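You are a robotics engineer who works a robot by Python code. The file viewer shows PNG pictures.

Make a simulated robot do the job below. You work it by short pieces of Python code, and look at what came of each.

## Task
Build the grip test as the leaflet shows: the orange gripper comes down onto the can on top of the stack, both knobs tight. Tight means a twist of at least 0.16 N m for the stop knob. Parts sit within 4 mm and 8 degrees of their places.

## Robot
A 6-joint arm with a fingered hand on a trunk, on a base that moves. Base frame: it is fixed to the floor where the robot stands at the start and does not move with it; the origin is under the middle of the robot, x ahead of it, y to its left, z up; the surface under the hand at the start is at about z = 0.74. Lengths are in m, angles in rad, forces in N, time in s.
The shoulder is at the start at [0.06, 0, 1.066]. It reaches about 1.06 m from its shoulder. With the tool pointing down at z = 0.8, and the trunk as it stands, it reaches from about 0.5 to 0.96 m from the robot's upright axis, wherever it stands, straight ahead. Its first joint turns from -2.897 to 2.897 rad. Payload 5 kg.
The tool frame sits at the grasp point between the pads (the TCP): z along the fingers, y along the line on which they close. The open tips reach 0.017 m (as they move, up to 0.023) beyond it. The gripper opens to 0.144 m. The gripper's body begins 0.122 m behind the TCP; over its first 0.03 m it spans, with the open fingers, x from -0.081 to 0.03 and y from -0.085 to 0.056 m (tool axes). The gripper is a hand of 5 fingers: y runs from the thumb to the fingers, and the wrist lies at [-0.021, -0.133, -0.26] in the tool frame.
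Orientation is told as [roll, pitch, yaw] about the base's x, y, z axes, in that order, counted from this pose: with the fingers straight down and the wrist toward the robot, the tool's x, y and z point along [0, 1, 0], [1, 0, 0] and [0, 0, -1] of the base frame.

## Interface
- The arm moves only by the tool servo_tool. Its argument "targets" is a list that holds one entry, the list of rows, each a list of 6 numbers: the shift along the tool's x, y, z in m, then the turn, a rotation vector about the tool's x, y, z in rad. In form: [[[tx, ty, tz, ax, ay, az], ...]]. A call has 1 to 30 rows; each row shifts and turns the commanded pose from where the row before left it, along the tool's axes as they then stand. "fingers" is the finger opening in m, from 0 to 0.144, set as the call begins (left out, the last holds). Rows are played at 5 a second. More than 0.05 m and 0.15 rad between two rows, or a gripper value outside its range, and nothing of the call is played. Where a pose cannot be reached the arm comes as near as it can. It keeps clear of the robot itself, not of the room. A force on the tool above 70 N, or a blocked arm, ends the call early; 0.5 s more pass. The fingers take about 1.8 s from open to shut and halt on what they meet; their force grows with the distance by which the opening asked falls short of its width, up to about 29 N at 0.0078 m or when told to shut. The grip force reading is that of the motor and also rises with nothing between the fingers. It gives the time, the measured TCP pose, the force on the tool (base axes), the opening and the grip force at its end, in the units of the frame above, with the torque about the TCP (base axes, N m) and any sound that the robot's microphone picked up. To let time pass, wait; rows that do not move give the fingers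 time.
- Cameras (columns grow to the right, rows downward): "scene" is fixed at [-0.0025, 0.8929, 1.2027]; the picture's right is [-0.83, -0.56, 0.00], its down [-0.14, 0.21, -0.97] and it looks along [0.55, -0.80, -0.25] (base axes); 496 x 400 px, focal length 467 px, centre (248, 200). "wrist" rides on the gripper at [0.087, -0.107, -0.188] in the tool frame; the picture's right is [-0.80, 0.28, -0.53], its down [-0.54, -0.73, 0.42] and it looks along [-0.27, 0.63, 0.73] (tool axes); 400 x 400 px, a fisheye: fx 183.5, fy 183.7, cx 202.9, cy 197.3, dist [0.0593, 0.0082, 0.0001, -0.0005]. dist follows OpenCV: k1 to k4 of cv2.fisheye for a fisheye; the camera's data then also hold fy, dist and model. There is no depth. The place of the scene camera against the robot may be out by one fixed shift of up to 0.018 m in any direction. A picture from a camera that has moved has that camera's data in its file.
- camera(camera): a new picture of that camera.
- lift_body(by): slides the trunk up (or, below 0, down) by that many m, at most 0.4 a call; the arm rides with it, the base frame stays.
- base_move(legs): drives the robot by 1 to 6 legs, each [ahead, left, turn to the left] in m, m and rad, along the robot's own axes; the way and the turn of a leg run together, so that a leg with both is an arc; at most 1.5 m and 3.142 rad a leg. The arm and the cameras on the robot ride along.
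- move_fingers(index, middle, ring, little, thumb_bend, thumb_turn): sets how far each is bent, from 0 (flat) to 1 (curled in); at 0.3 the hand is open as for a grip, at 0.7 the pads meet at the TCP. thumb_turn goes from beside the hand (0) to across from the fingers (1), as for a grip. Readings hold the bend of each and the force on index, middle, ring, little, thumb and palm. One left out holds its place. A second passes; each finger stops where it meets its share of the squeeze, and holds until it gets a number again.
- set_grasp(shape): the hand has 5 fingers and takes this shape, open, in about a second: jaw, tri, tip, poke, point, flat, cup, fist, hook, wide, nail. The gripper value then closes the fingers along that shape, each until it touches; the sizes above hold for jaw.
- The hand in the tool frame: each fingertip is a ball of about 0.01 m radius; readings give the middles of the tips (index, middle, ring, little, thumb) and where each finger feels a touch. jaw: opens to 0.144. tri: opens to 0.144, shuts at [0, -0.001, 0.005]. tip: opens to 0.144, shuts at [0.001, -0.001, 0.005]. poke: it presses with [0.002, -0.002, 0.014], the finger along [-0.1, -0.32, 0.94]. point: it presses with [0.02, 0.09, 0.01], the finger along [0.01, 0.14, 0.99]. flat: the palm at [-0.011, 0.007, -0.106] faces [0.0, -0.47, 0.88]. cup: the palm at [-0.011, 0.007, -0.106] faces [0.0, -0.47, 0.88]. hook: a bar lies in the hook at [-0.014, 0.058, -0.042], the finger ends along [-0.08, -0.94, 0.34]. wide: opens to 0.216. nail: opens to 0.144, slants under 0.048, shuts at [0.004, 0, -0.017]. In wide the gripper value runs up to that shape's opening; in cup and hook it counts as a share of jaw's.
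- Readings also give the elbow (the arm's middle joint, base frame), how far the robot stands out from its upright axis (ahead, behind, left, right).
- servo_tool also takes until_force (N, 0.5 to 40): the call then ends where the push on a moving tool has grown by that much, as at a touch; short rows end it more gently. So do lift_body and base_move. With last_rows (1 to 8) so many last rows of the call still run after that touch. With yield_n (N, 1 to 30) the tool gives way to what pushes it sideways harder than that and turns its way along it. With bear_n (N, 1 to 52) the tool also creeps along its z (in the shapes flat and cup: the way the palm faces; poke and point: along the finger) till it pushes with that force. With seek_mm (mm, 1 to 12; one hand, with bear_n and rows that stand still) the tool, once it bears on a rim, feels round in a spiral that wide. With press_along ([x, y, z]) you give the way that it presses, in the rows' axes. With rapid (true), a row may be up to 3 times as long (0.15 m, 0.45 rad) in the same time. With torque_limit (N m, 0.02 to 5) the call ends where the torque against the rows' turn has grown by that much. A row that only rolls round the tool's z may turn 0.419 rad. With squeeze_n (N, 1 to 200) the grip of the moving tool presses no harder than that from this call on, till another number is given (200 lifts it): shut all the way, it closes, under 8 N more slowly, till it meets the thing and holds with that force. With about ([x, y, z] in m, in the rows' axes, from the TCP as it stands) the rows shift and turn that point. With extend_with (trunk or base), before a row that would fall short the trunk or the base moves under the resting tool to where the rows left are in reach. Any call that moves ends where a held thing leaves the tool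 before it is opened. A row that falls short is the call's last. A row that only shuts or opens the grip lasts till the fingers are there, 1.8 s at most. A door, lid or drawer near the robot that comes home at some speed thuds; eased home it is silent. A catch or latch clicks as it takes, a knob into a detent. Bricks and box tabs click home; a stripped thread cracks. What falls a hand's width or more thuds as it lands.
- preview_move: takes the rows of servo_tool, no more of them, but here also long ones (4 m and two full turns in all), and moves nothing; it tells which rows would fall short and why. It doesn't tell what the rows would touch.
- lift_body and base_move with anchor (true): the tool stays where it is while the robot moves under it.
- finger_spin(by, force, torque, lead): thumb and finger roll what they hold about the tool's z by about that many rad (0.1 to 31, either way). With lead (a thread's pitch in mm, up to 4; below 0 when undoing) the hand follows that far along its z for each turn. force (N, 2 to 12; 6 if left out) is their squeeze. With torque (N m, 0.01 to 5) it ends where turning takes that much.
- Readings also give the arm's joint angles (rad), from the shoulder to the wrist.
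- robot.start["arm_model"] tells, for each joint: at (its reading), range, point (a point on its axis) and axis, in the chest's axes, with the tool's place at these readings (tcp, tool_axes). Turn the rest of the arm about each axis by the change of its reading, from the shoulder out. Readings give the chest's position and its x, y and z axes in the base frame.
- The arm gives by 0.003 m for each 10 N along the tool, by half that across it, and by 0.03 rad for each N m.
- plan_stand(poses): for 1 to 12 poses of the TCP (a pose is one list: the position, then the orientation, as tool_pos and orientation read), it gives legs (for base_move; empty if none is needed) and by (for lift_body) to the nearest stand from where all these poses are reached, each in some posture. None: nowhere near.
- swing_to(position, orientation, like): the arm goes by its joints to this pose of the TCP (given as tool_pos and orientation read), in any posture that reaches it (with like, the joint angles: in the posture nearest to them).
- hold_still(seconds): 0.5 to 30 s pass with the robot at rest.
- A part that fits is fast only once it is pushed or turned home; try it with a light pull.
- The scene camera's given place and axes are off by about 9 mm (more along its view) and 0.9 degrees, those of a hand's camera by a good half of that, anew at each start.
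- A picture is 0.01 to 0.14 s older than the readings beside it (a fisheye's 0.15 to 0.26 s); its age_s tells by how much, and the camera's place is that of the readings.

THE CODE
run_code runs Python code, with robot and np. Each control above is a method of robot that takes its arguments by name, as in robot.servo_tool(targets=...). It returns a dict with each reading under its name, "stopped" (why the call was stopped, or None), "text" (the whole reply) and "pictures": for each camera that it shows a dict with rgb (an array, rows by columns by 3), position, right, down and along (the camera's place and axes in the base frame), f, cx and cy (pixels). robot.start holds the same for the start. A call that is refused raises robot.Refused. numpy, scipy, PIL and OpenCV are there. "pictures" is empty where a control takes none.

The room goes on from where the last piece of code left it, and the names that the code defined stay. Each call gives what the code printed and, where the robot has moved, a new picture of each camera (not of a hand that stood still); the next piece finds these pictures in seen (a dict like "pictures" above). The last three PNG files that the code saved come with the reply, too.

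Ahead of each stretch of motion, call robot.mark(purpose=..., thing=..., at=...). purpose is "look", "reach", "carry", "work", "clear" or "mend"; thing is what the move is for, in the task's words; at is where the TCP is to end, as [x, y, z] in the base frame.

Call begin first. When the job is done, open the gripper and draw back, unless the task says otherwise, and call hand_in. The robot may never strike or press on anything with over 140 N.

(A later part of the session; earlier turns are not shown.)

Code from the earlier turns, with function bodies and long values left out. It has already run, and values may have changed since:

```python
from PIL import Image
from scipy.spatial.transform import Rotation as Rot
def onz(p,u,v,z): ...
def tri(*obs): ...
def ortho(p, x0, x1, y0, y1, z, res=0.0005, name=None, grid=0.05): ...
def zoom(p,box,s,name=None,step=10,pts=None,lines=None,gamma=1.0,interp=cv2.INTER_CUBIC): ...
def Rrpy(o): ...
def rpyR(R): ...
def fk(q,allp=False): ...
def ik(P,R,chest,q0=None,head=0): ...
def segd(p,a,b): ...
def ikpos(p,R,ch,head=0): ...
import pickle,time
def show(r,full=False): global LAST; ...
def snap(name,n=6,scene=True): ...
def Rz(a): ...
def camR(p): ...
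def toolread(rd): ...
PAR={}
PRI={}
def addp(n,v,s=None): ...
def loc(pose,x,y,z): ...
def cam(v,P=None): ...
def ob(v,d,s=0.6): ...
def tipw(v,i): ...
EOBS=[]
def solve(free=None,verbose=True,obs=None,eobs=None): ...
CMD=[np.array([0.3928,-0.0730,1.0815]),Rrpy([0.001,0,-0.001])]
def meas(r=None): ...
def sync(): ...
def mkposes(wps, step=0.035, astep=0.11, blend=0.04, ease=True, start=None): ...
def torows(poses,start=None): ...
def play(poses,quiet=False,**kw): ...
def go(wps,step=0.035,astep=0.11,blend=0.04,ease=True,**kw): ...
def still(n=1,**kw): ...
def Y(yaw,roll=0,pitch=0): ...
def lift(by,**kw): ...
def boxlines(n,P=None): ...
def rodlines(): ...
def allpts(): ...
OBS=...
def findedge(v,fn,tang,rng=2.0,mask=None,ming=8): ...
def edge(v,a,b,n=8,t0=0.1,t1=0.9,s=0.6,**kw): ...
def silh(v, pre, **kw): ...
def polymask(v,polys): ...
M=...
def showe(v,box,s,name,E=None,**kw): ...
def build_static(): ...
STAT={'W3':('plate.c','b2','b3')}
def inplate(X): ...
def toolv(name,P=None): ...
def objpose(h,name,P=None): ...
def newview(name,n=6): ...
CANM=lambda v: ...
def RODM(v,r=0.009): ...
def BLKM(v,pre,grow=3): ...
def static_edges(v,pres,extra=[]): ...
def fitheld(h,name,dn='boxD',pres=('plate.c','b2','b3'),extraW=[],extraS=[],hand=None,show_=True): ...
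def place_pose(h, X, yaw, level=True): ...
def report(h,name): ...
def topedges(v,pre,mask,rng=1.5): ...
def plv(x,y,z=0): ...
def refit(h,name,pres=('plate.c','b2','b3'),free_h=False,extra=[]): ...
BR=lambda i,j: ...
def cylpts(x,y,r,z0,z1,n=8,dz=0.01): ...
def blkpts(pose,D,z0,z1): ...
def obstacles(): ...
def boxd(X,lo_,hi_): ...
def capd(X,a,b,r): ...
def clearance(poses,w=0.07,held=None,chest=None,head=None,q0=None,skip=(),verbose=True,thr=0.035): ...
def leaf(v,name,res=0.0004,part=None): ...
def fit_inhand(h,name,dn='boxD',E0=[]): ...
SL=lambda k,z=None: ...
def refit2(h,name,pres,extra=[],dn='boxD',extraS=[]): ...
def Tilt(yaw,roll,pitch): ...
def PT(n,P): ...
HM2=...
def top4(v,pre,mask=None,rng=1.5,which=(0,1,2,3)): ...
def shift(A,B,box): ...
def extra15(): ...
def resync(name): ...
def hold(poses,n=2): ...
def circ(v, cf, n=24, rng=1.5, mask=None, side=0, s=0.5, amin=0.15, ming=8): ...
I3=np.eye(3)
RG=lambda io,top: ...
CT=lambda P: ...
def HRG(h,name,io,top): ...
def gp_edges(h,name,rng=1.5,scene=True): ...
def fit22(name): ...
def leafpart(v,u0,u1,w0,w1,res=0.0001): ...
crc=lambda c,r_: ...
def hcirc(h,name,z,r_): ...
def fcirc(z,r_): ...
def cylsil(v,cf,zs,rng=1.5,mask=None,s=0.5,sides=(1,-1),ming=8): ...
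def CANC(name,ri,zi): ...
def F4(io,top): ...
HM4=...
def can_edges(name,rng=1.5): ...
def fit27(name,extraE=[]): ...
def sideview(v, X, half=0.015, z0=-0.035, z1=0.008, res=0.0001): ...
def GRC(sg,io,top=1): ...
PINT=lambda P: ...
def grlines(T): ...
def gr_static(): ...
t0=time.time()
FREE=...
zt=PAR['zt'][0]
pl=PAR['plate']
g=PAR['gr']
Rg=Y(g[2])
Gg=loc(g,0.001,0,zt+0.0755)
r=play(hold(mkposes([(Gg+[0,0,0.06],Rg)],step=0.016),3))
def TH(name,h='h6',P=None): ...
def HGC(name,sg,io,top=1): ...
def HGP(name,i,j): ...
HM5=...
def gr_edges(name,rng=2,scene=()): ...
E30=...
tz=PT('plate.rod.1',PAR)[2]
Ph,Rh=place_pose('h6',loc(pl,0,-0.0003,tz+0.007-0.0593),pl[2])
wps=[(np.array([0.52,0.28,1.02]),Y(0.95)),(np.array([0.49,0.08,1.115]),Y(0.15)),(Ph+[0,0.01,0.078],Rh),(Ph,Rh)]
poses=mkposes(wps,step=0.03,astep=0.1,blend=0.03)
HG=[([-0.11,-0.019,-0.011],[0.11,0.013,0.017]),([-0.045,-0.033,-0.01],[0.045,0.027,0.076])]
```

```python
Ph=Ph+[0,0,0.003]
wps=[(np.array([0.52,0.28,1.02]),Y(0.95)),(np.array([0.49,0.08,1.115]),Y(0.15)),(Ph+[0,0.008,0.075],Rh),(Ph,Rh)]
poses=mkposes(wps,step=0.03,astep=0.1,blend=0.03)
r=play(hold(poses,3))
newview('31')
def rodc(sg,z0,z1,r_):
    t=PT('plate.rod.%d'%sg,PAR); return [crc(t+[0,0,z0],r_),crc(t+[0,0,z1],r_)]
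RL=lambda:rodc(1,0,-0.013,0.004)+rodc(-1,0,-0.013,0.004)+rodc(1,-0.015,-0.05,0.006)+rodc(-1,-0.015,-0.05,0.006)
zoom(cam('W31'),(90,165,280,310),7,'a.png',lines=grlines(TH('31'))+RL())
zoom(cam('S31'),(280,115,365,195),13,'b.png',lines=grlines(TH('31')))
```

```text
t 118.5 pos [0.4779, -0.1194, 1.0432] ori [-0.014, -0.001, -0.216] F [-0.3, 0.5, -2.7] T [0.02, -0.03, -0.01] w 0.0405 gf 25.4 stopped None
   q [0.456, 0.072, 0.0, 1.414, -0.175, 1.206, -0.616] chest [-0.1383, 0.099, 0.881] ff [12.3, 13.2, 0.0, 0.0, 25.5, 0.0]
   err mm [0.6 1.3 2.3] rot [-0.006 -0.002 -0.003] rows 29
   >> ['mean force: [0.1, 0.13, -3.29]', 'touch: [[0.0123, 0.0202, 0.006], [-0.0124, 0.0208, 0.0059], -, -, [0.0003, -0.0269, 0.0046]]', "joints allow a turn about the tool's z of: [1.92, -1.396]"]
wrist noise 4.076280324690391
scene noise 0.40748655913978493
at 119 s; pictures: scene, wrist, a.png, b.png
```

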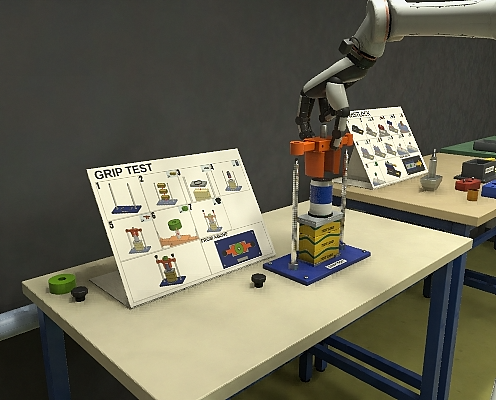

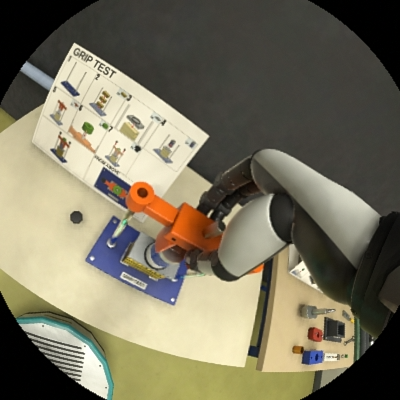

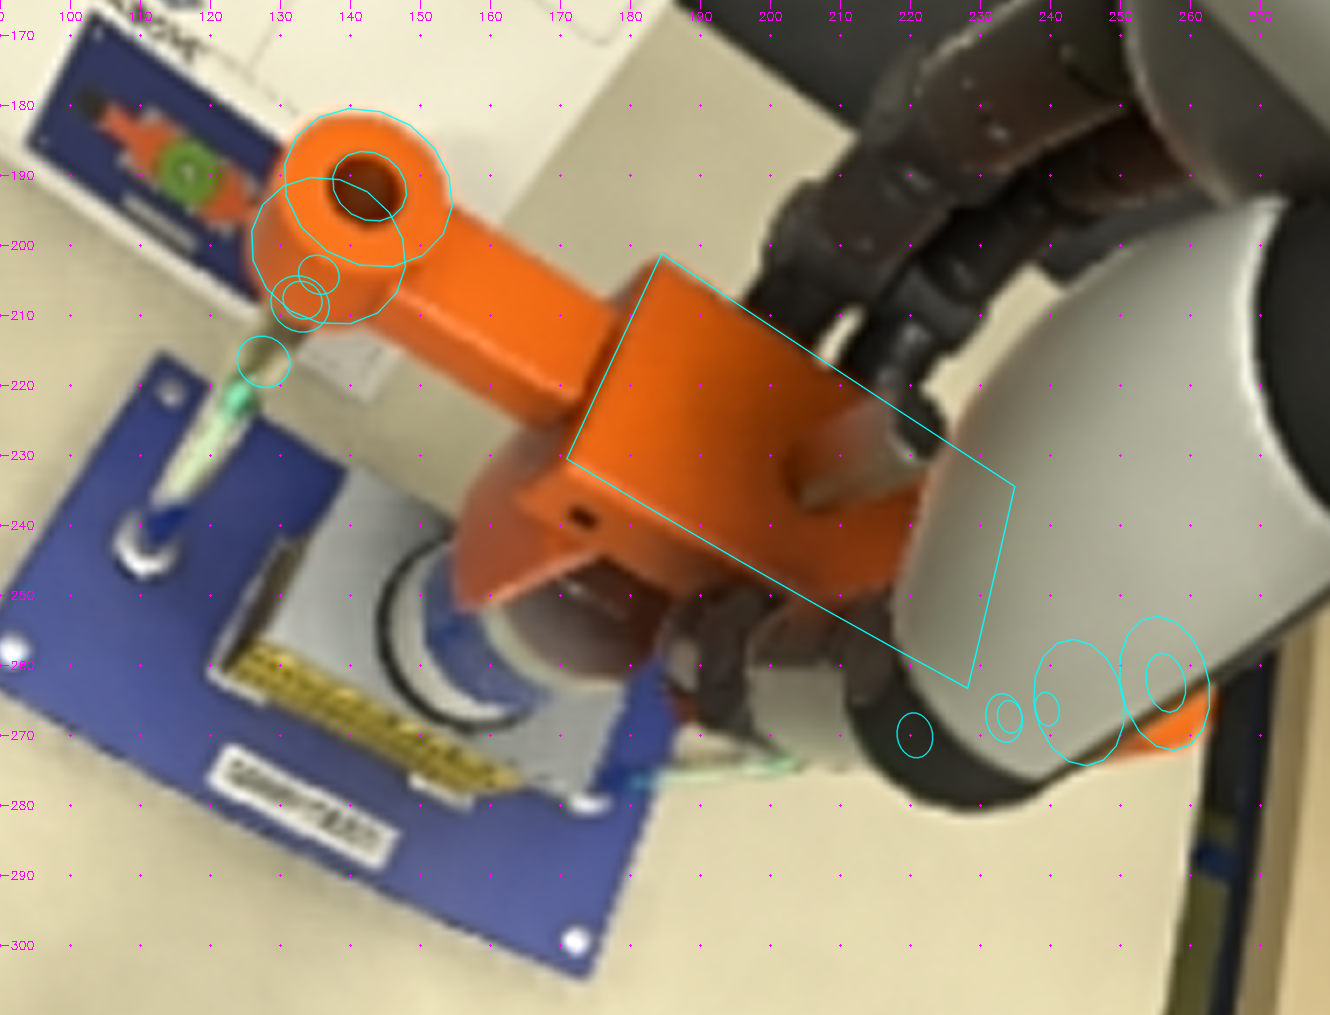

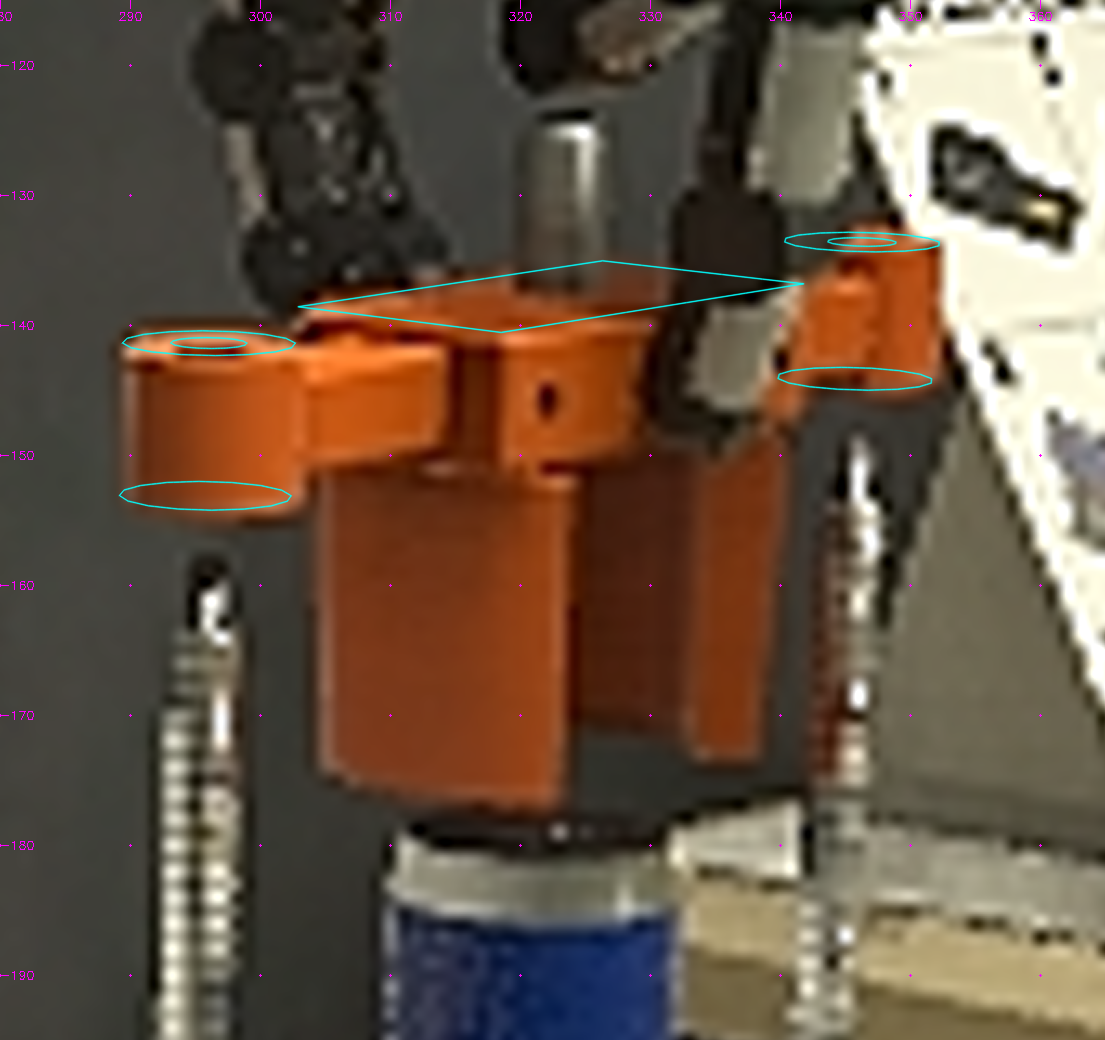

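```python
addp('rods',np.r_[PT('plate.rod.1',PAR)[:2],PT('plate.rod.-1',PAR)[:2]],0.002); addp('col',[0.010,0.022],0.004)
RXY=lambda P,sg:P['rods'][:2] if sg==1 else P['rods'][2:]
COL=lambda sg:(lambda P:(np.r_[RXY(P,sg),P['zt'][0]+P['col'][1]],I3,P['col'][0]))
ROD=lambda sg,r_=0.006:(lambda P:(np.r_[RXY(P,sg),P['zt'][0]+P['plateD'][6]],I3,r_))
def fitv(name,pres=('plate.c',),extra=[]):
    W='W'+name
    for it in range(2):
        E=static_edges(W,pres,BLKM(W,'f4@gpD',5)+BLKM(W,'s2@boxD',5)+extra); solve(free=['v'+W],obs=[],eobs=E,verbose=False)
    return E
for it in range(3):
    ER=[]
    for v in('W15','W0'):
        for sg in(1,-1): ER+=circ(v,COL(sg),n=20,side=-1,amin=-0.3,ming=15)
    for v in('W6','W8','W13','W17','W24','W27'): ER+=circ(v,COL(1),n=20,side=-1,amin=0.2,ming=15)
    for v in('W13','W17','W24','W8','W4'): ER+=cylsil(v,ROD(1),np.linspace(-0.05,-0.017,5),rng=2.5,ming=15,s=1.0)
    for v in('W15',): ER+=cylsil(v,ROD(-1),np.linspace(-0.24,-0.19,6),rng=2,ming=15,s=1.0)
    for v in('W25','W26','W3','W4','W19','W20'): ER+=cylsil(v,ROD(-1),np.linspace(-0.05,-0.017,5),rng=1.5,ming=8,s=1.0)
    for sg in(1,-1): ER+=cylsil('S0',ROD(sg),np.linspace(-0.1,-0.02,12),rng=1.2,s=1.0)
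    solve(free=['rods','col'],obs=[],eobs=ER,verbose=it==2)
print([inplate(np.r_[RXY(PAR,s),0])[:2]*1000 for s in(1,-1)])
def fitgr(name):
    W='W'+name;S='S'+name
    for it in range(3):
        E=gr_edges(name,rng=1.5)+static_edges(W,('plate.c',),BLKM(W,'f4@gpD',5)+BLKM(W,'s2@boxD',5)+[HM5,[(122,175),(200,200),(190,275),(122,215)]])
        E+=cylsil(S,HGC(name,1,0,0),np.linspace(0.003,0.022,6),rng=1.5,sides=(1,-1),mask=polymask(S,[[(300,100),(310,100),(310,190),(300,190)]]))+cylsil(S,HGC(name,-1,0,0),np.linspace(0.003,0.022,6),rng=1.5,mask=polymask(S,[[(330,100),(345,100),(345,190),(330,190)]]))
        for sg in(1,-1): E+=circ(S,HGC(name,sg,0,0),n=16,side=-1,amin=0.5,rng=1.5)
        solve(free=['h6','v'+W],obs=[],eobs=E+E30,verbose=it==2)
    report('h6',name)
    for sg in(1,-1):
        c_=HGC(name,sg,0,0)(PAR)[0]; print('bore',sg,(Rz(-PAR['plate'][2])@(c_-ROD(sg)(PAR)[0])*1000).round(1))
    return E
E=fitgr('31')
showe('W31',(80,165,280,310),6,'a.png',E,step=0); showe('S31',(280,115,365,195),13,'b.png',E,step=0); showe('W15',(0,220,200,400),6,'c.png',ER,step=0)
```

```text
rms 0.5403592586090247 239
rods [ 0.4944 -0.0274  0.4535 -0.2119] +- [0.0002 0.0001 0.0002 0.0003]
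col [0.0111 0.0235] +- [0.0001 0.0006]
[array([-0.39261731, 93.99743236]), array([ -0.41894025, -95.00392322])]
rms 0.8007767219552846 182
h6 [ 0.0006 -0.0031  0.0746 -0.0025  0.001   0.0018] +- [0.0003 0.0008 0.0004 0.0108 0.004  0.0016]
vW31 [-0.0014 -0.0009 -0.0004 -0.0015 -0.0005 -0.0002] +- [0.0006 0.0007 0.0004 0.0014 0.0012 0.0014]
held at [ -1.4  -1.4 226.8] rpy rel plate [-0.012 -0.002  0.002]
bore 1 [-1.4 -0.2 10.7]
bore -1 [-1.  -0.2 13.1]
at 119 s; pictures: a.png, b.png, c.png
```

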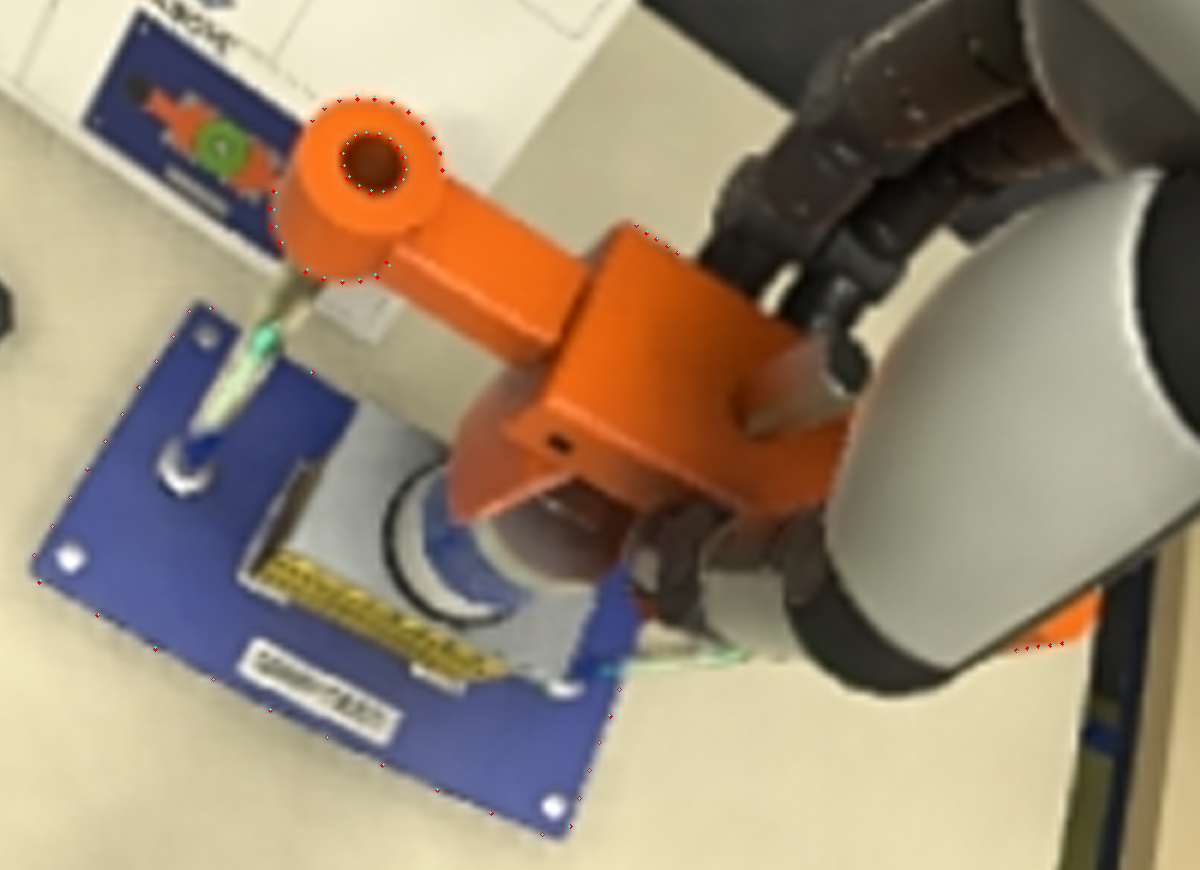

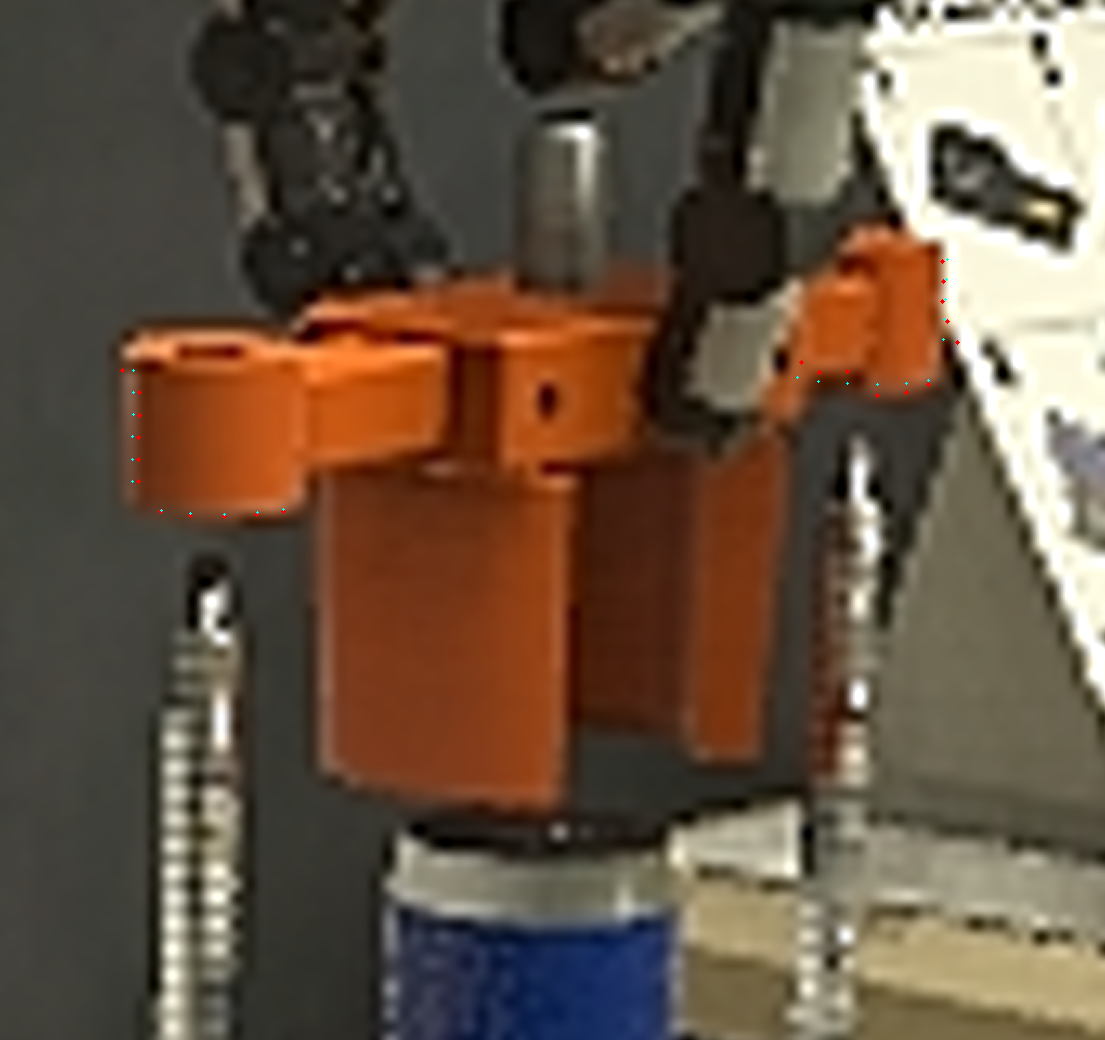

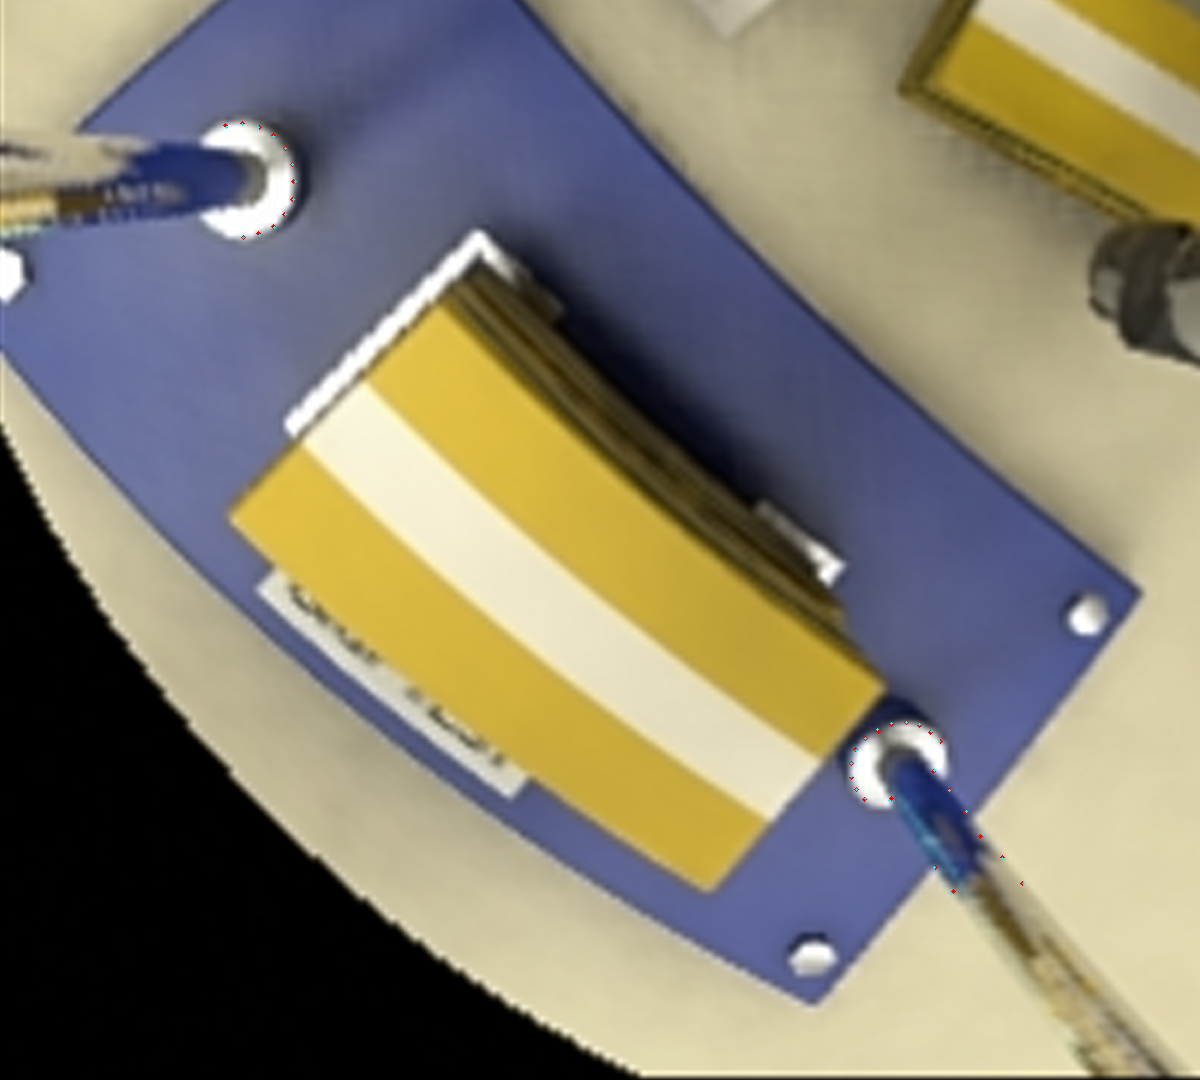

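```python
robot.mark(purpose='work',thing='orange gripper',at=loc(pl,0.003,-0.001,0.972).tolist())
ax=plv(1,0,0)
P1=CMD[0]+plv(0.001,0.0,-0.003); R1=Rot.from_rotvec(ax*0.006).as_matrix()@CMD[1]
r=play([(P1,R1)]+[(P1+[0,0,-0.004*i],R1) for i in range(1,20)],until_force=5)
newview('32')
E=fitgr('32')
zoom(cam('W32'),(90,165,280,310),7,'a.png',step=0); zoom(cam('S32'),(280,130,365,225),12,'b.png',step=0)
```

```text
t 123.2 pos [0.4765, -0.1205, 0.9686] ori [-0.002, 0.002, -0.214] F [0.3, -2.2, -2.0] T [-0.04, 0.02, 0.0] w 0.0406 gf 26.1 stopped stopped in row 20: the force on the tool changed by as much as was asked; the commanded pose now lies on the row's line, as far along as the tool got
   q [0.461, 0.058, 0.0, 1.611, -0.07, 0.995, -0.595] chest [-0.1383, 0.0989, 0.881] ff [12.5, 13.2, 0.0, 0.0, 24.4, 0.0]
   err mm [-1.8  0.4  6.7] rot [ 0.    -0.001 -0.001] rows 20
   >> ['touch: [[0.012, 0.0209, 0.0067], [-0.0119, 0.0206, 0.0048], -, -, [-0.0004, -0.0273, 0.0043]]', "joints allow a turn about the tool's z of: [2.094, -1.571]", "stopped in row 20: the force on the tool changed by as much as was asked; the commanded pose now lies on the row's line, as far along as the tool got"]
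wrist noise 4.330191620755489
scene noise 0.40611475134408603
rms 0.7309260648344288 174
h6 [ 0.0008 -0.003   0.0748 -0.0052  0.0045  0.0051] +- [0.0003 0.0008 0.0004 0.0107 0.0039 0.0016]
vW32 [-0.0011  0.0002 -0.0011 -0.      0.0008 -0.001 ] +- [0.0005 0.0005 0.0005 0.0011 0.0013 0.0015]
held at [1.000e-01 6.000e-01 1.528e+02] rpy rel plate [ 0.002 -0.002 -0.001]
bore 1 [  0.4   1.  -62. ]
bore -1 [  0.3   0.9 -62.4]
at 123 s; pictures: scene, wrist, a.png, b.png
```

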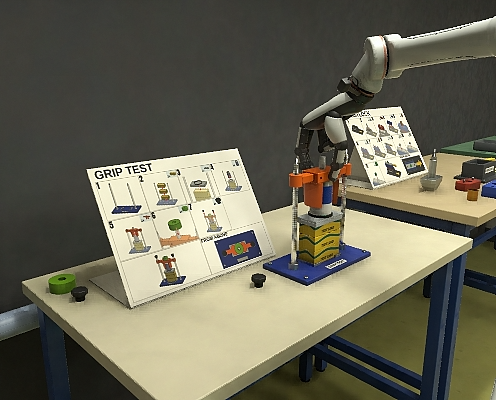

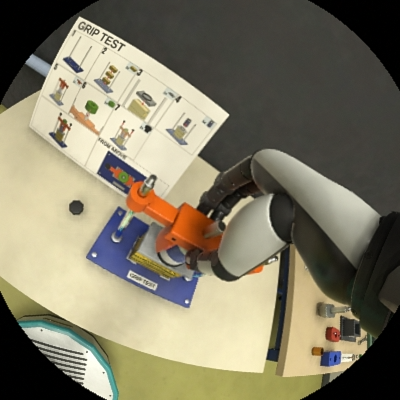

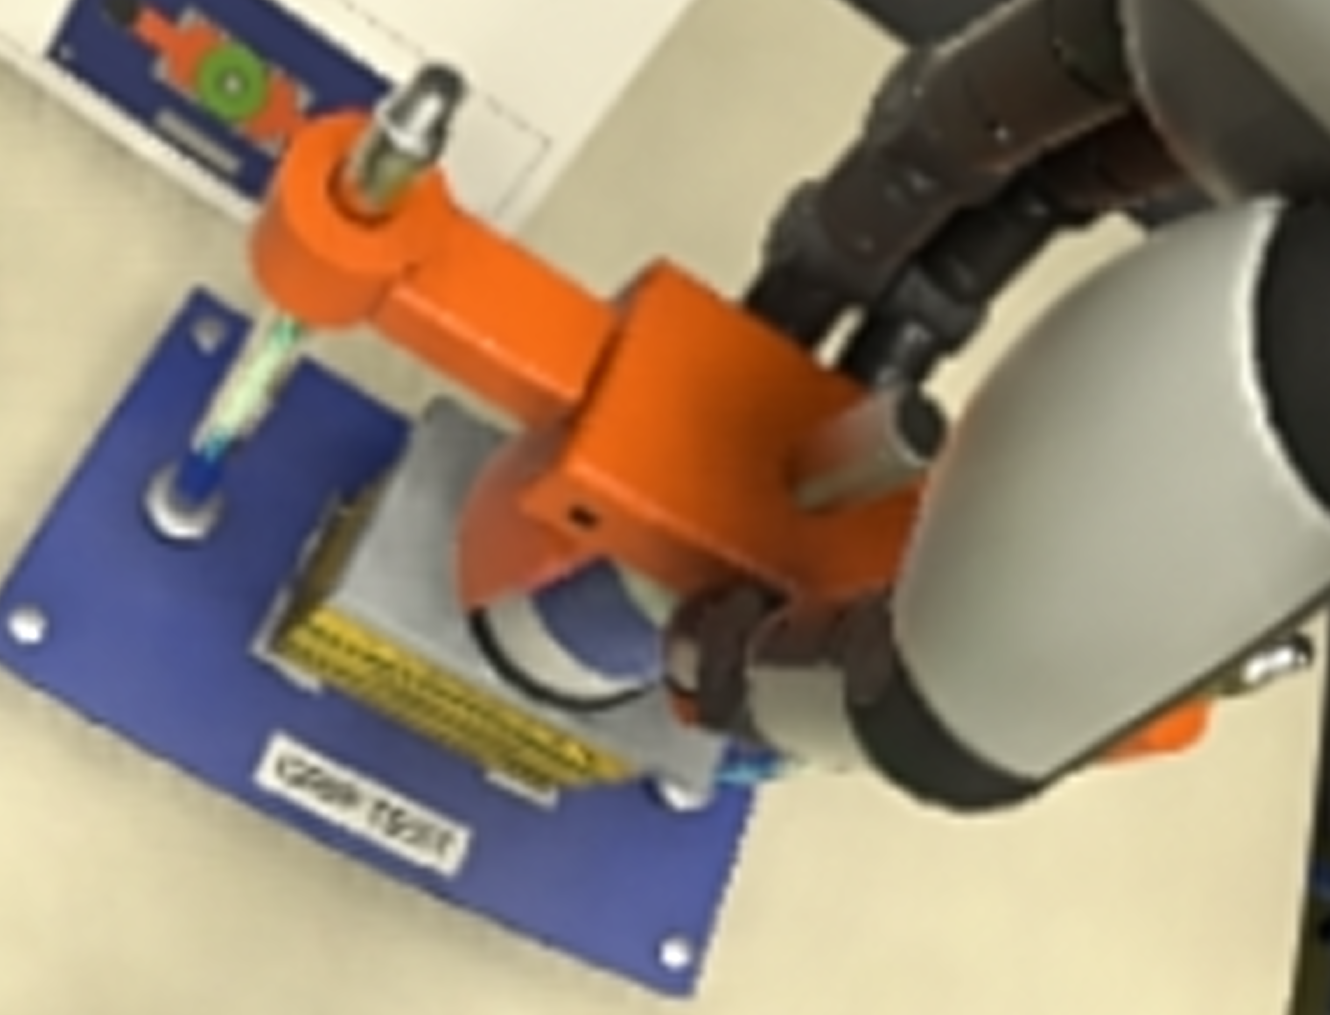

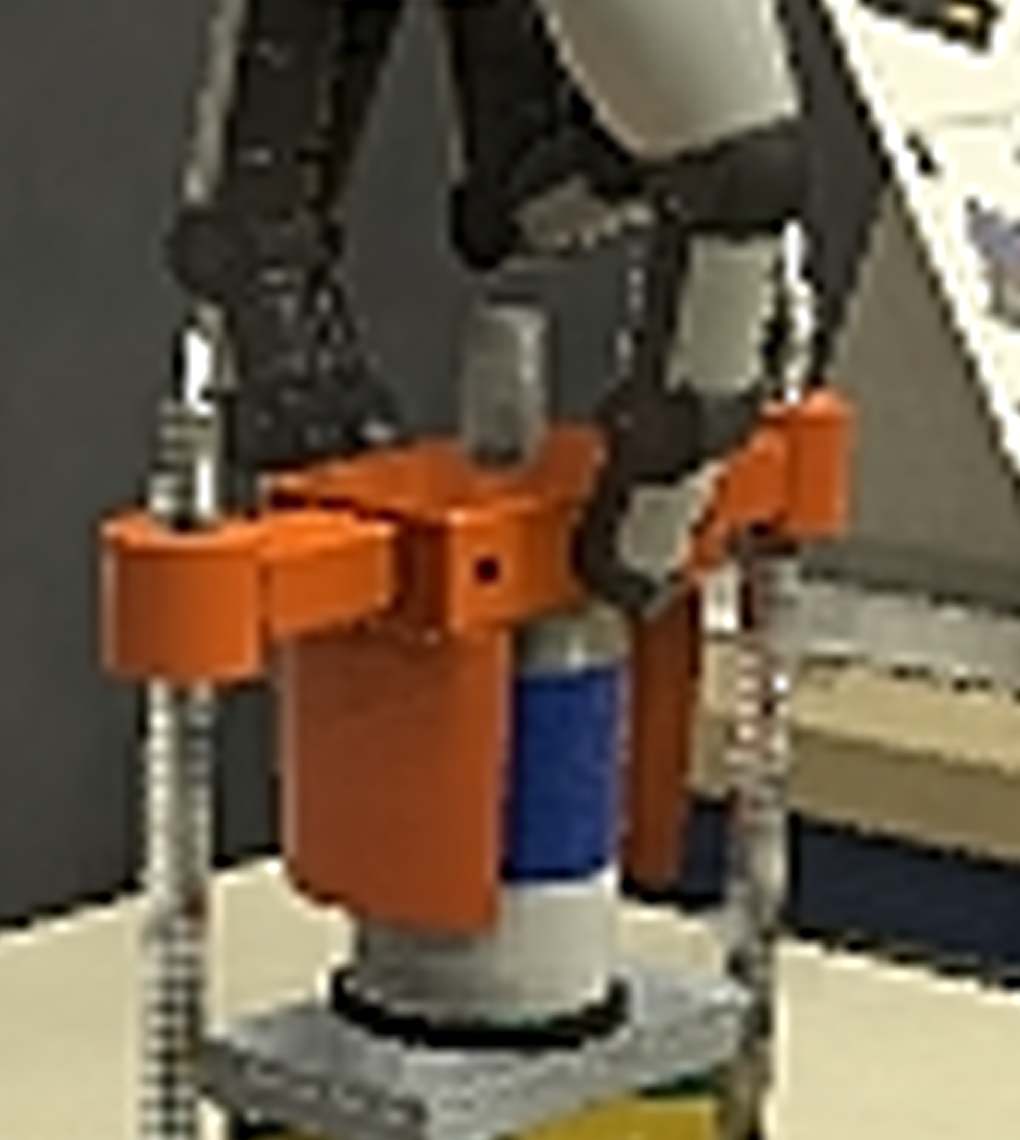

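```python
addp('wt',[0.89,0.33]); addp('wtD',[0.027,0.008,0.028],0.01); addp('k2',[0.82,0.33]); addp('kD',[0.0145,0.0085,0.012],0.005)
WT=lambda io,top=1:(lambda P:(np.r_[P['wt'],P['zt'][0]+top*P['wtD'][2]],I3,P['wtD'][io]))
ob2=[('S0',lambda P:WT(0)(P)[0],(61.7,278.2)),('W19',lambda P:WT(0)(P)[0],(171,77.3)),('W30',lambda P:WT(0)(P)[0],(281.3,255)),('S0','k2',(79,289.3)),('W19','k2',(159.5,84.7))]
solve(free=['wt','k2','wtD'],obs=[(a,b,np.array(c,float),0.6) for a,b,c in ob2],eobs=[])
for it in range(3):
    E=[]
    for v in('S0','W19','W20'):
        E+=circ(v,WT(1),n=10,rng=1.2)+circ(v,WT(0),n=24,side=1,rng=1.5,mask=None if v=='S0' else None)+cylsil(v,WT(0,0),np.linspace(0.008,0.024,4),sides=(1,-1) if v=='S0' else (1,-1))
    E+=circ('S0',WT(0,0),n=24,side=-1,amin=0.3,mask=polymask('S0',[[(69,283),(90,283),(90,305),(69,305)]]))+circ('S0',WT(0),n=24,side=-1,amin=0.3)
    solve(free=['wt','wtD'],obs=[],eobs=E,verbose=it==2)
kl=lambda k:[crc(np.r_[PAR[k],zt+PAR['kH'][0]],0.0145),crc(np.r_[PAR[k],zt],0.0085)]
showe('S0',(35,260,140,320),11,'a.png',E,lines=kl('k2'),gamma=0.7)
showe('W20',(150,40,200,90),16,'b.png',E,lines=kl('k2'),gamma=0.7)
Image.fromarray(np.hstack([sideview(v,PT('k1',PAR),0.022,-0.03,0.016,0.0001) for v in('S29','W3','W26')])).save('c.png')
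print('leaflet base corner',onz(cam('S0'),88.5,279.5,zt+0.002),'table corner',onz(cam('S0'),21.5,281.5,zt),onz(cam('W29'),114.3,165.3,zt),onz(cam('S1'),472,238.5,zt),onz(cam('S1'),310,199.7,zt))
```

```text
rms 0.9753764832334814 13
wt [0.8775 0.3278] +- [0.0033 0.0017]
k2 [0.8017 0.3411] +- [0.0019 0.0012]
wtD [0.027  0.008  0.0218] +- [0.01  0.01  0.002]
  res W30 <function <lambda> at 0x7f7569a9e3e0> [ 1.  -1.5]
rms 0.8656009930271878 102
wt [0.8749 0.331 ] +- [0.0006 0.0003]
wtD [0.0269 0.008  0.0242] +- [0.0002 0.0004 0.0003]
leaflet base corner [0.86240824 0.27157439 0.74297372] table corner [0.98448195 0.36030608 0.74097372] [0.40420234 0.48518804 0.74097372] [ 0.18154691 -0.51632498  0.74097372] [ 0.75866996 -0.64512618  0.74097372]
at 123 s; pictures: a.png, b.png, c.png
```

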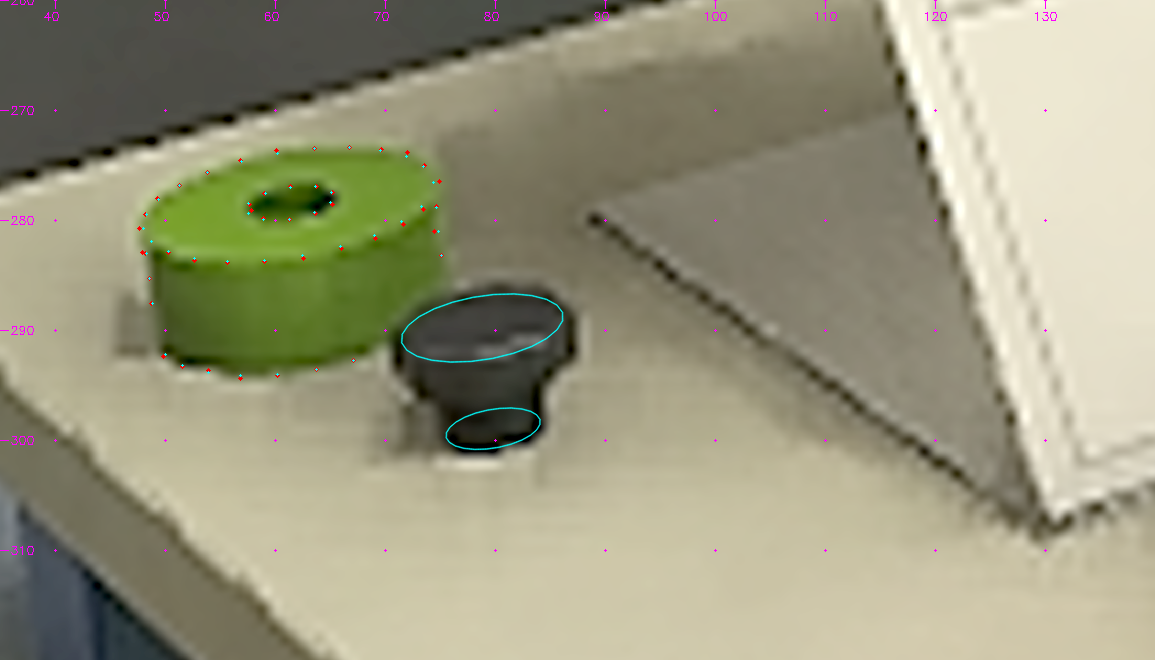

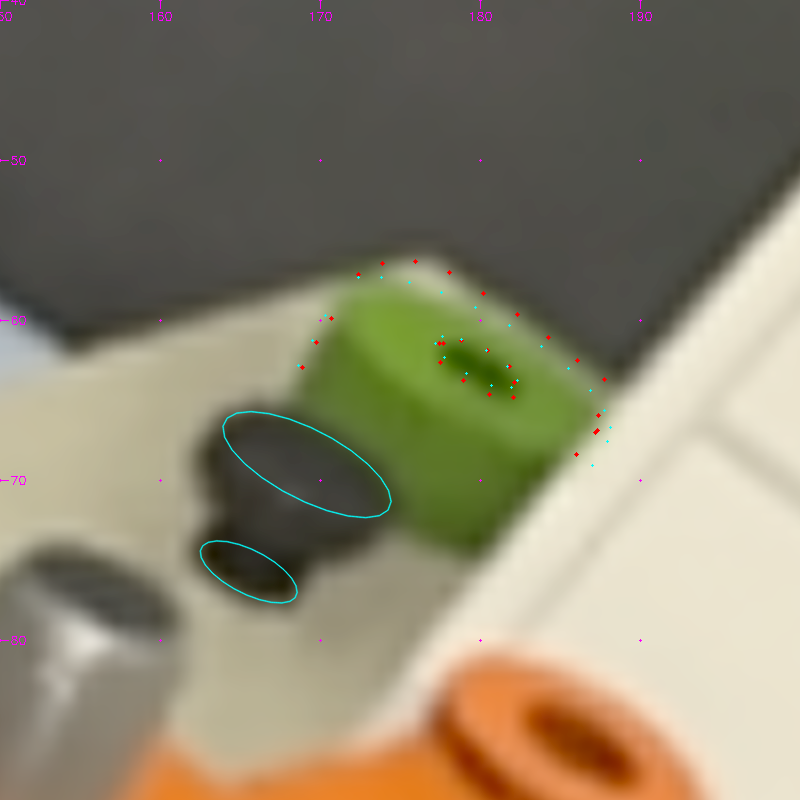

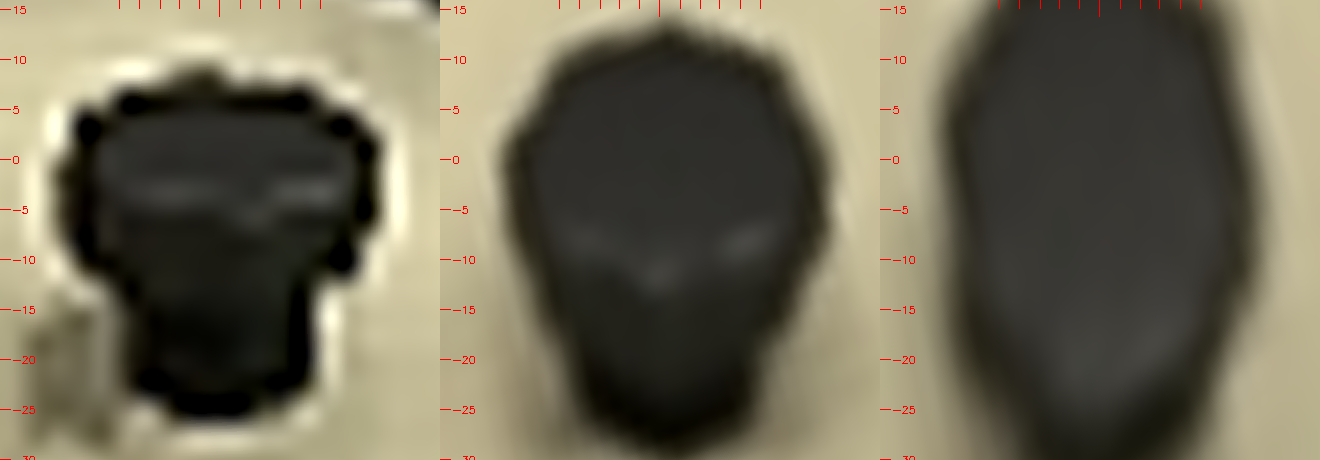

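```python
EXTRA={'can2':cylpts(*PAR['plate'][:2],0.026,0.865,0.952,12),'gr2':np.concatenate([blkpts(PAR['plate'],[0.046,0.088],0.9,0.978),blkpts(PAR['plate'],[0.03,0.218],0.953,0.979),cylpts(*PAR['plate'][:2],0.007,0.978,1.01)]),
 'k2':cylpts(*PAR['k2'],0.016,zt,zt+0.022),'wt':cylpts(*PAR['wt'],0.027,zt,zt+0.024,12)}
ch=np.array([0.03,0.33,0.93])
for yaw in(-0.7,-1.0,-1.3,-1.6,-1.9):
    G=np.r_[PAR['wt'],zt+0.02]; q,e=ikpos(G,Y(yaw),ch); print('wt',yaw,q.round(2),round(e,3)); _=clearance([(G,Y(yaw))],0.075,chest=ch,q0=q,skip=('wt',),thr=0.05,verbose=False); print('   ',sorted([(v[0],k) for k,v in _[0].items() if v[0]<0.05]))
for yaw in(-0.7,-1.0,-1.3,-1.6,-1.9,-2.2,0.6,1.0):
    G=np.r_[PAR['k2'],zt+0.022]; q,e=ikpos(G,Y(yaw),ch); print('k2',yaw,q.round(2),round(e,3)); _=clearance([(G,Y(yaw))],0.05,chest=ch,q0=q,skip=('wt','k2'),thr=0.05,verbose=False); print('   ',sorted([(v[0],k) for k,v in _[0].items() if v[0]<0.05]))
```

```text
wt -0.7 [-0.11  0.8   0.    1.18 -0.9   0.93  0.94] 0.0
    [(0.002, ('k2', 'tips')), (0.013, ('k2', 'fing')), (0.016, ('leaf', 'palm')), (0.024, ('leaf', 'base'))]
wt -1.0 [-0.15  0.91  0.    1.   -1.03  1.24  1.1 ] 0.0
    [(0.017, ('k2', 'tips')), (0.019, ('k2', 'fing')), (0.025, ('leaf', 'palm')), (0.043, ('leaf', 'base'))]
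wt -1.3 [-0.17  1.08  0.    0.69 -1.14  1.61  1.13] 0.0
    [(0.026, ('leaf', 'palm')), (0.028, ('k2', 'tips')), (0.029, ('k2', 'fing'))]
wt -1.6 [-0.17  1.34  0.    0.21 -1.34  2.07  1.02] 0.012
    [(0.018, ('leaf', 'palm')), (0.033, ('k2', 'tips')), (0.034, ('k2', 'fing'))]
wt -1.9 [-0.17  1.34  0.    0.21 -1.39  2.24  1.18] 0.041
    [(0.012, ('leaf', 'palm')), (0.033, ('k2', 'tips')), (0.034, ('k2', 'fing'))]
k2 -0.7 [-0.13  0.59  0.    1.52 -0.97  0.83  1.13] 0.0
    [(0.0, ('leaf', 'palm')), (0.029, ('leaf', 'base'))]
k2 -1.0 [-0.18  0.68  0.    1.38 -1.05  1.12  1.28] 0.0
    [(0.0, ('leaf', 'palm')), (0.042, ('leaf', 'base'))]
k2 -1.3 [-0.2   0.79  0.    1.2  -1.11  1.42  1.37] 0.0
    [(0.0, ('leaf', 'palm'))]
k2 -1.6 [-0.21  0.93  0.    0.95 -1.17  1.76  1.4 ] 0.0
    [(0.0, ('leaf', 'palm')), (0.041, ('leaf', 'fing'))]
k2 -1.9 [-0.19  1.14  0.    0.58 -1.33  2.19  1.31] 0.0
    [(0.0, ('leaf', 'palm')), (0.026, ('leaf', 'fing'))]
k2 -2.2 [-0.17  1.34  0.    0.21 -1.62  2.68  1.12] 0.016
    [(0.0, ('leaf', 'palm')), (0.017, ('leaf', 'fing'))]
k2 0.6 [ 0.13  0.64  0.    1.44  0.5   0.78 -1.41] 0.0
    [(-0.037, ('leaf', 'base')), (0.0, ('leaf', 'palm')), (0.013, ('leaf', 'fing')), (0.04, ('leaf', 'wrist'))]
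k2 1.0 [ 0.17  0.78  0.    1.21  0.4   1.18 -1.84] 0.0
    [(-0.046, ('leaf', 'base')), (-0.003, ('leaf', 'wrist')), (0.0, ('leaf', 'palm')), (0.009, ('leaf', 'fore')), (0.011, ('leaf', 'fing'))]
at 123 s; pictures: none, as the robot has not moved
```

```python
ch=np.array([0.035,0.35,0.881])
def tv(a,b,c=0): return Rz(-0.218)@np.array([a,b,c])
for n,G,R in[('wt',np.r_[PAR['wt'],zt+0.02],Y(-1.1)),('wt hi',np.r_[PAR['wt'],zt+0.3]+tv(-0.03,0.06),Y(-1.1)),('k2',np.r_[PAR['k2'],zt+0.022]+tv(0,0.013),Tilt(-1.79,0,-0.05)),('k2 side',np.r_[PAR['k2'],zt+0.08]+tv(0,0.06),Y(-1.79)),('k2 hi',np.r_[PAR['k2'],zt+0.3]+tv(-0.1,0.06),Y(-1.4)),
   ('pin',np.r_[PAR['plate'][:2],1.03],Y(-0.6)),('rodL',np.r_[PAR['rods'][:2],1.035],Y(-0.6)),('rodR',np.r_[PAR['rods'][2:],1.035],Y(-0.9)),('k1',np.r_[PAR['k1'],0.763],Y(-0.9))]:
    q,e=ikpos(G,R,ch); _=clearance([(G,R)],0.05,chest=ch,q0=q,verbose=False); print(n,q.round(2),round(e,3),sorted([(v[0],k) for k,v in _[0].items() if v[0]<0.03]))
```

```text
wt [-0.13  0.88  0.    0.91 -1.06  1.4   1.04] 0.0 [(0.0, ('wt', 'tips')), (0.011, ('wt', 'fing')), (0.021, ('k2', 'tips')), (0.023, ('k2', 'fing')), (0.026, ('leaf', 'palm'))]
wt hi [-0.23  0.92  0.    0.21 -1.37  2.11  0.4 ] 0.036 []
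k2 [-0.21  1.04  0.    0.65 -1.39  2.17  1.22] 0.0 [(0.0, ('k2', 'tips')), (0.012, ('leaf', 'palm')), (0.015, ('k2', 'fing')), (0.023, ('wt', 'tips')), (0.024, ('wt', 'fing'))]
k2 side [-0.25  1.2   0.    0.21 -1.68  2.58  0.81] 0.007 []
k2 hi [-0.33  0.58  0.    0.72 -1.58  2.4   0.62] 0.0 []
pin [ 1.01  0.11  0.    1.4  -0.05  1.22 -0.82] 0.0 [(0.004, ('gr2', 'tips'))]
rodL [ 0.85 -0.07  0.    1.59 -0.14  1.17 -0.62] 0.0 [(0.004, ('rodL', 'tips'))]
rodR [ 1.07  0.28  0.    1.18 -0.22  1.23 -0.53] 0.0 [(0.004, ('rodR', 'tips'))]
k1 [ 0.5  -0.04  0.    2.25 -0.77  0.46  0.82] 0.0 [(0.0, ('k1', 'tips')), (0.003, ('rodL', 'palm')), (0.015, ('k1', 'fing'))]
at 123 s; pictures: none, as the robot has not moved
```

```python
ch=np.array([0.045,0.37,1.0])
for n,G,R in[('wt',np.r_[PAR['wt'],zt+0.02],Y(-1.1)),('wt hi',np.r_[PAR['wt'],zt+0.2]+tv(-0.05,0.07),Y(-1.1)),('k2',np.r_[PAR['k2'],zt+0.022]+tv(0,0.013),Tilt(-1.79,0,-0.05)),('k2 side',np.r_[PAR['k2'],zt+0.08]+tv(0,0.06),Y(-1.79)),('k2 hi',np.r_[PAR['k2'],zt+0.3]+tv(-0.1,0.06),Y(-1.4)),
   ('pin',np.r_[PAR['plate'][:2],1.03],Y(-0.6)),('rodL',np.r_[PAR['rods'][:2],1.035],Y(-0.6)),('rodR',np.r_[PAR['rods'][2:],1.035],Y(-0.9)),('k1',np.r_[PAR['k1'],0.763],Y(-1.3)),('k1b',np.r_[PAR['k1'],0.763],Y(0.3))]:
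    q,e=ikpos(G,R,ch); _=clearance([(G,R)],0.05,chest=ch,q0=q,verbose=False); print(n,q.round(2),round(e,3),sorted([(v[0],k) for k,v in _[0].items() if v[0]<0.03]))
zoom(cam('W29'),(0,0,260,400),3,'a.png',step=0,gamma=0.7,lines=[crc(np.array([0.045,0.37,0.0]),0.319),crc(np.array([0.045,0.37,0.3]),0.319)])
zoom(cam('W26'),(0,200,400,400),3,'b.png',step=0,gamma=0.7,lines=[crc(np.array([0.045,0.37,0.0]),0.319)])
```

```text
wt [-0.1   0.96  0.    1.09 -1.06  1.15  1.28] 0.0 [(0.0, ('wt', 'tips')), (0.011, ('wt', 'fing')), (0.021, ('k2', 'tips')), (0.023, ('k2', 'fing')), (0.026, ('leaf', 'palm'))]
wt hi [-0.22  0.72  0.    1.03 -1.1   1.51  1.05] 0.0 []
k2 [-0.18  1.07  0.    0.89 -1.21  1.83  1.55] 0.0 [(0.0, ('k2', 'tips')), (0.012, ('leaf', 'palm')), (0.015, ('k2', 'fing')), (0.023, ('wt', 'tips')), (0.024, ('wt', 'fing'))]
k2 side [-0.22  1.07  0.    0.73 -1.24  2.01  1.4 ] 0.0 []
k2 hi [-0.3   0.43  0.    1.24 -1.25  1.91  1.13] 0.0 []
pin [ 1.05  0.14  0.    1.66  0.14  0.91 -0.88] 0.0 [(0.004, ('gr2', 'tips'))]
rodL [ 0.9  -0.04  0.    1.85  0.05  0.84 -0.67] 0.0 [(0.004, ('rodL', 'tips'))]
rodR [ 1.1   0.29  0.    1.45 -0.06  0.9  -0.52] 0.0 [(0.004, ('rodR', 'tips'))]
k1 [ 0.43  0.26  0.    2.25 -1.4   0.59  1.81] 0.0 [(0.0, ('k1', 'tips')), (0.015, ('k1', 'fing')), (0.028, ('rodL', 'palm'))]
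k1b [ 0.86  0.38  0.    2.06  0.82  0.81 -2.2 ] 0.0 [(0.0, ('k1', 'tips')), (0.003, ('gr2', 'base')), (0.004, ('rodL', 'palm')), (0.015, ('k1', 'fing')), (0.015, ('rodL', 'base'))]
at 123 s; pictures: a.png, b.png
```

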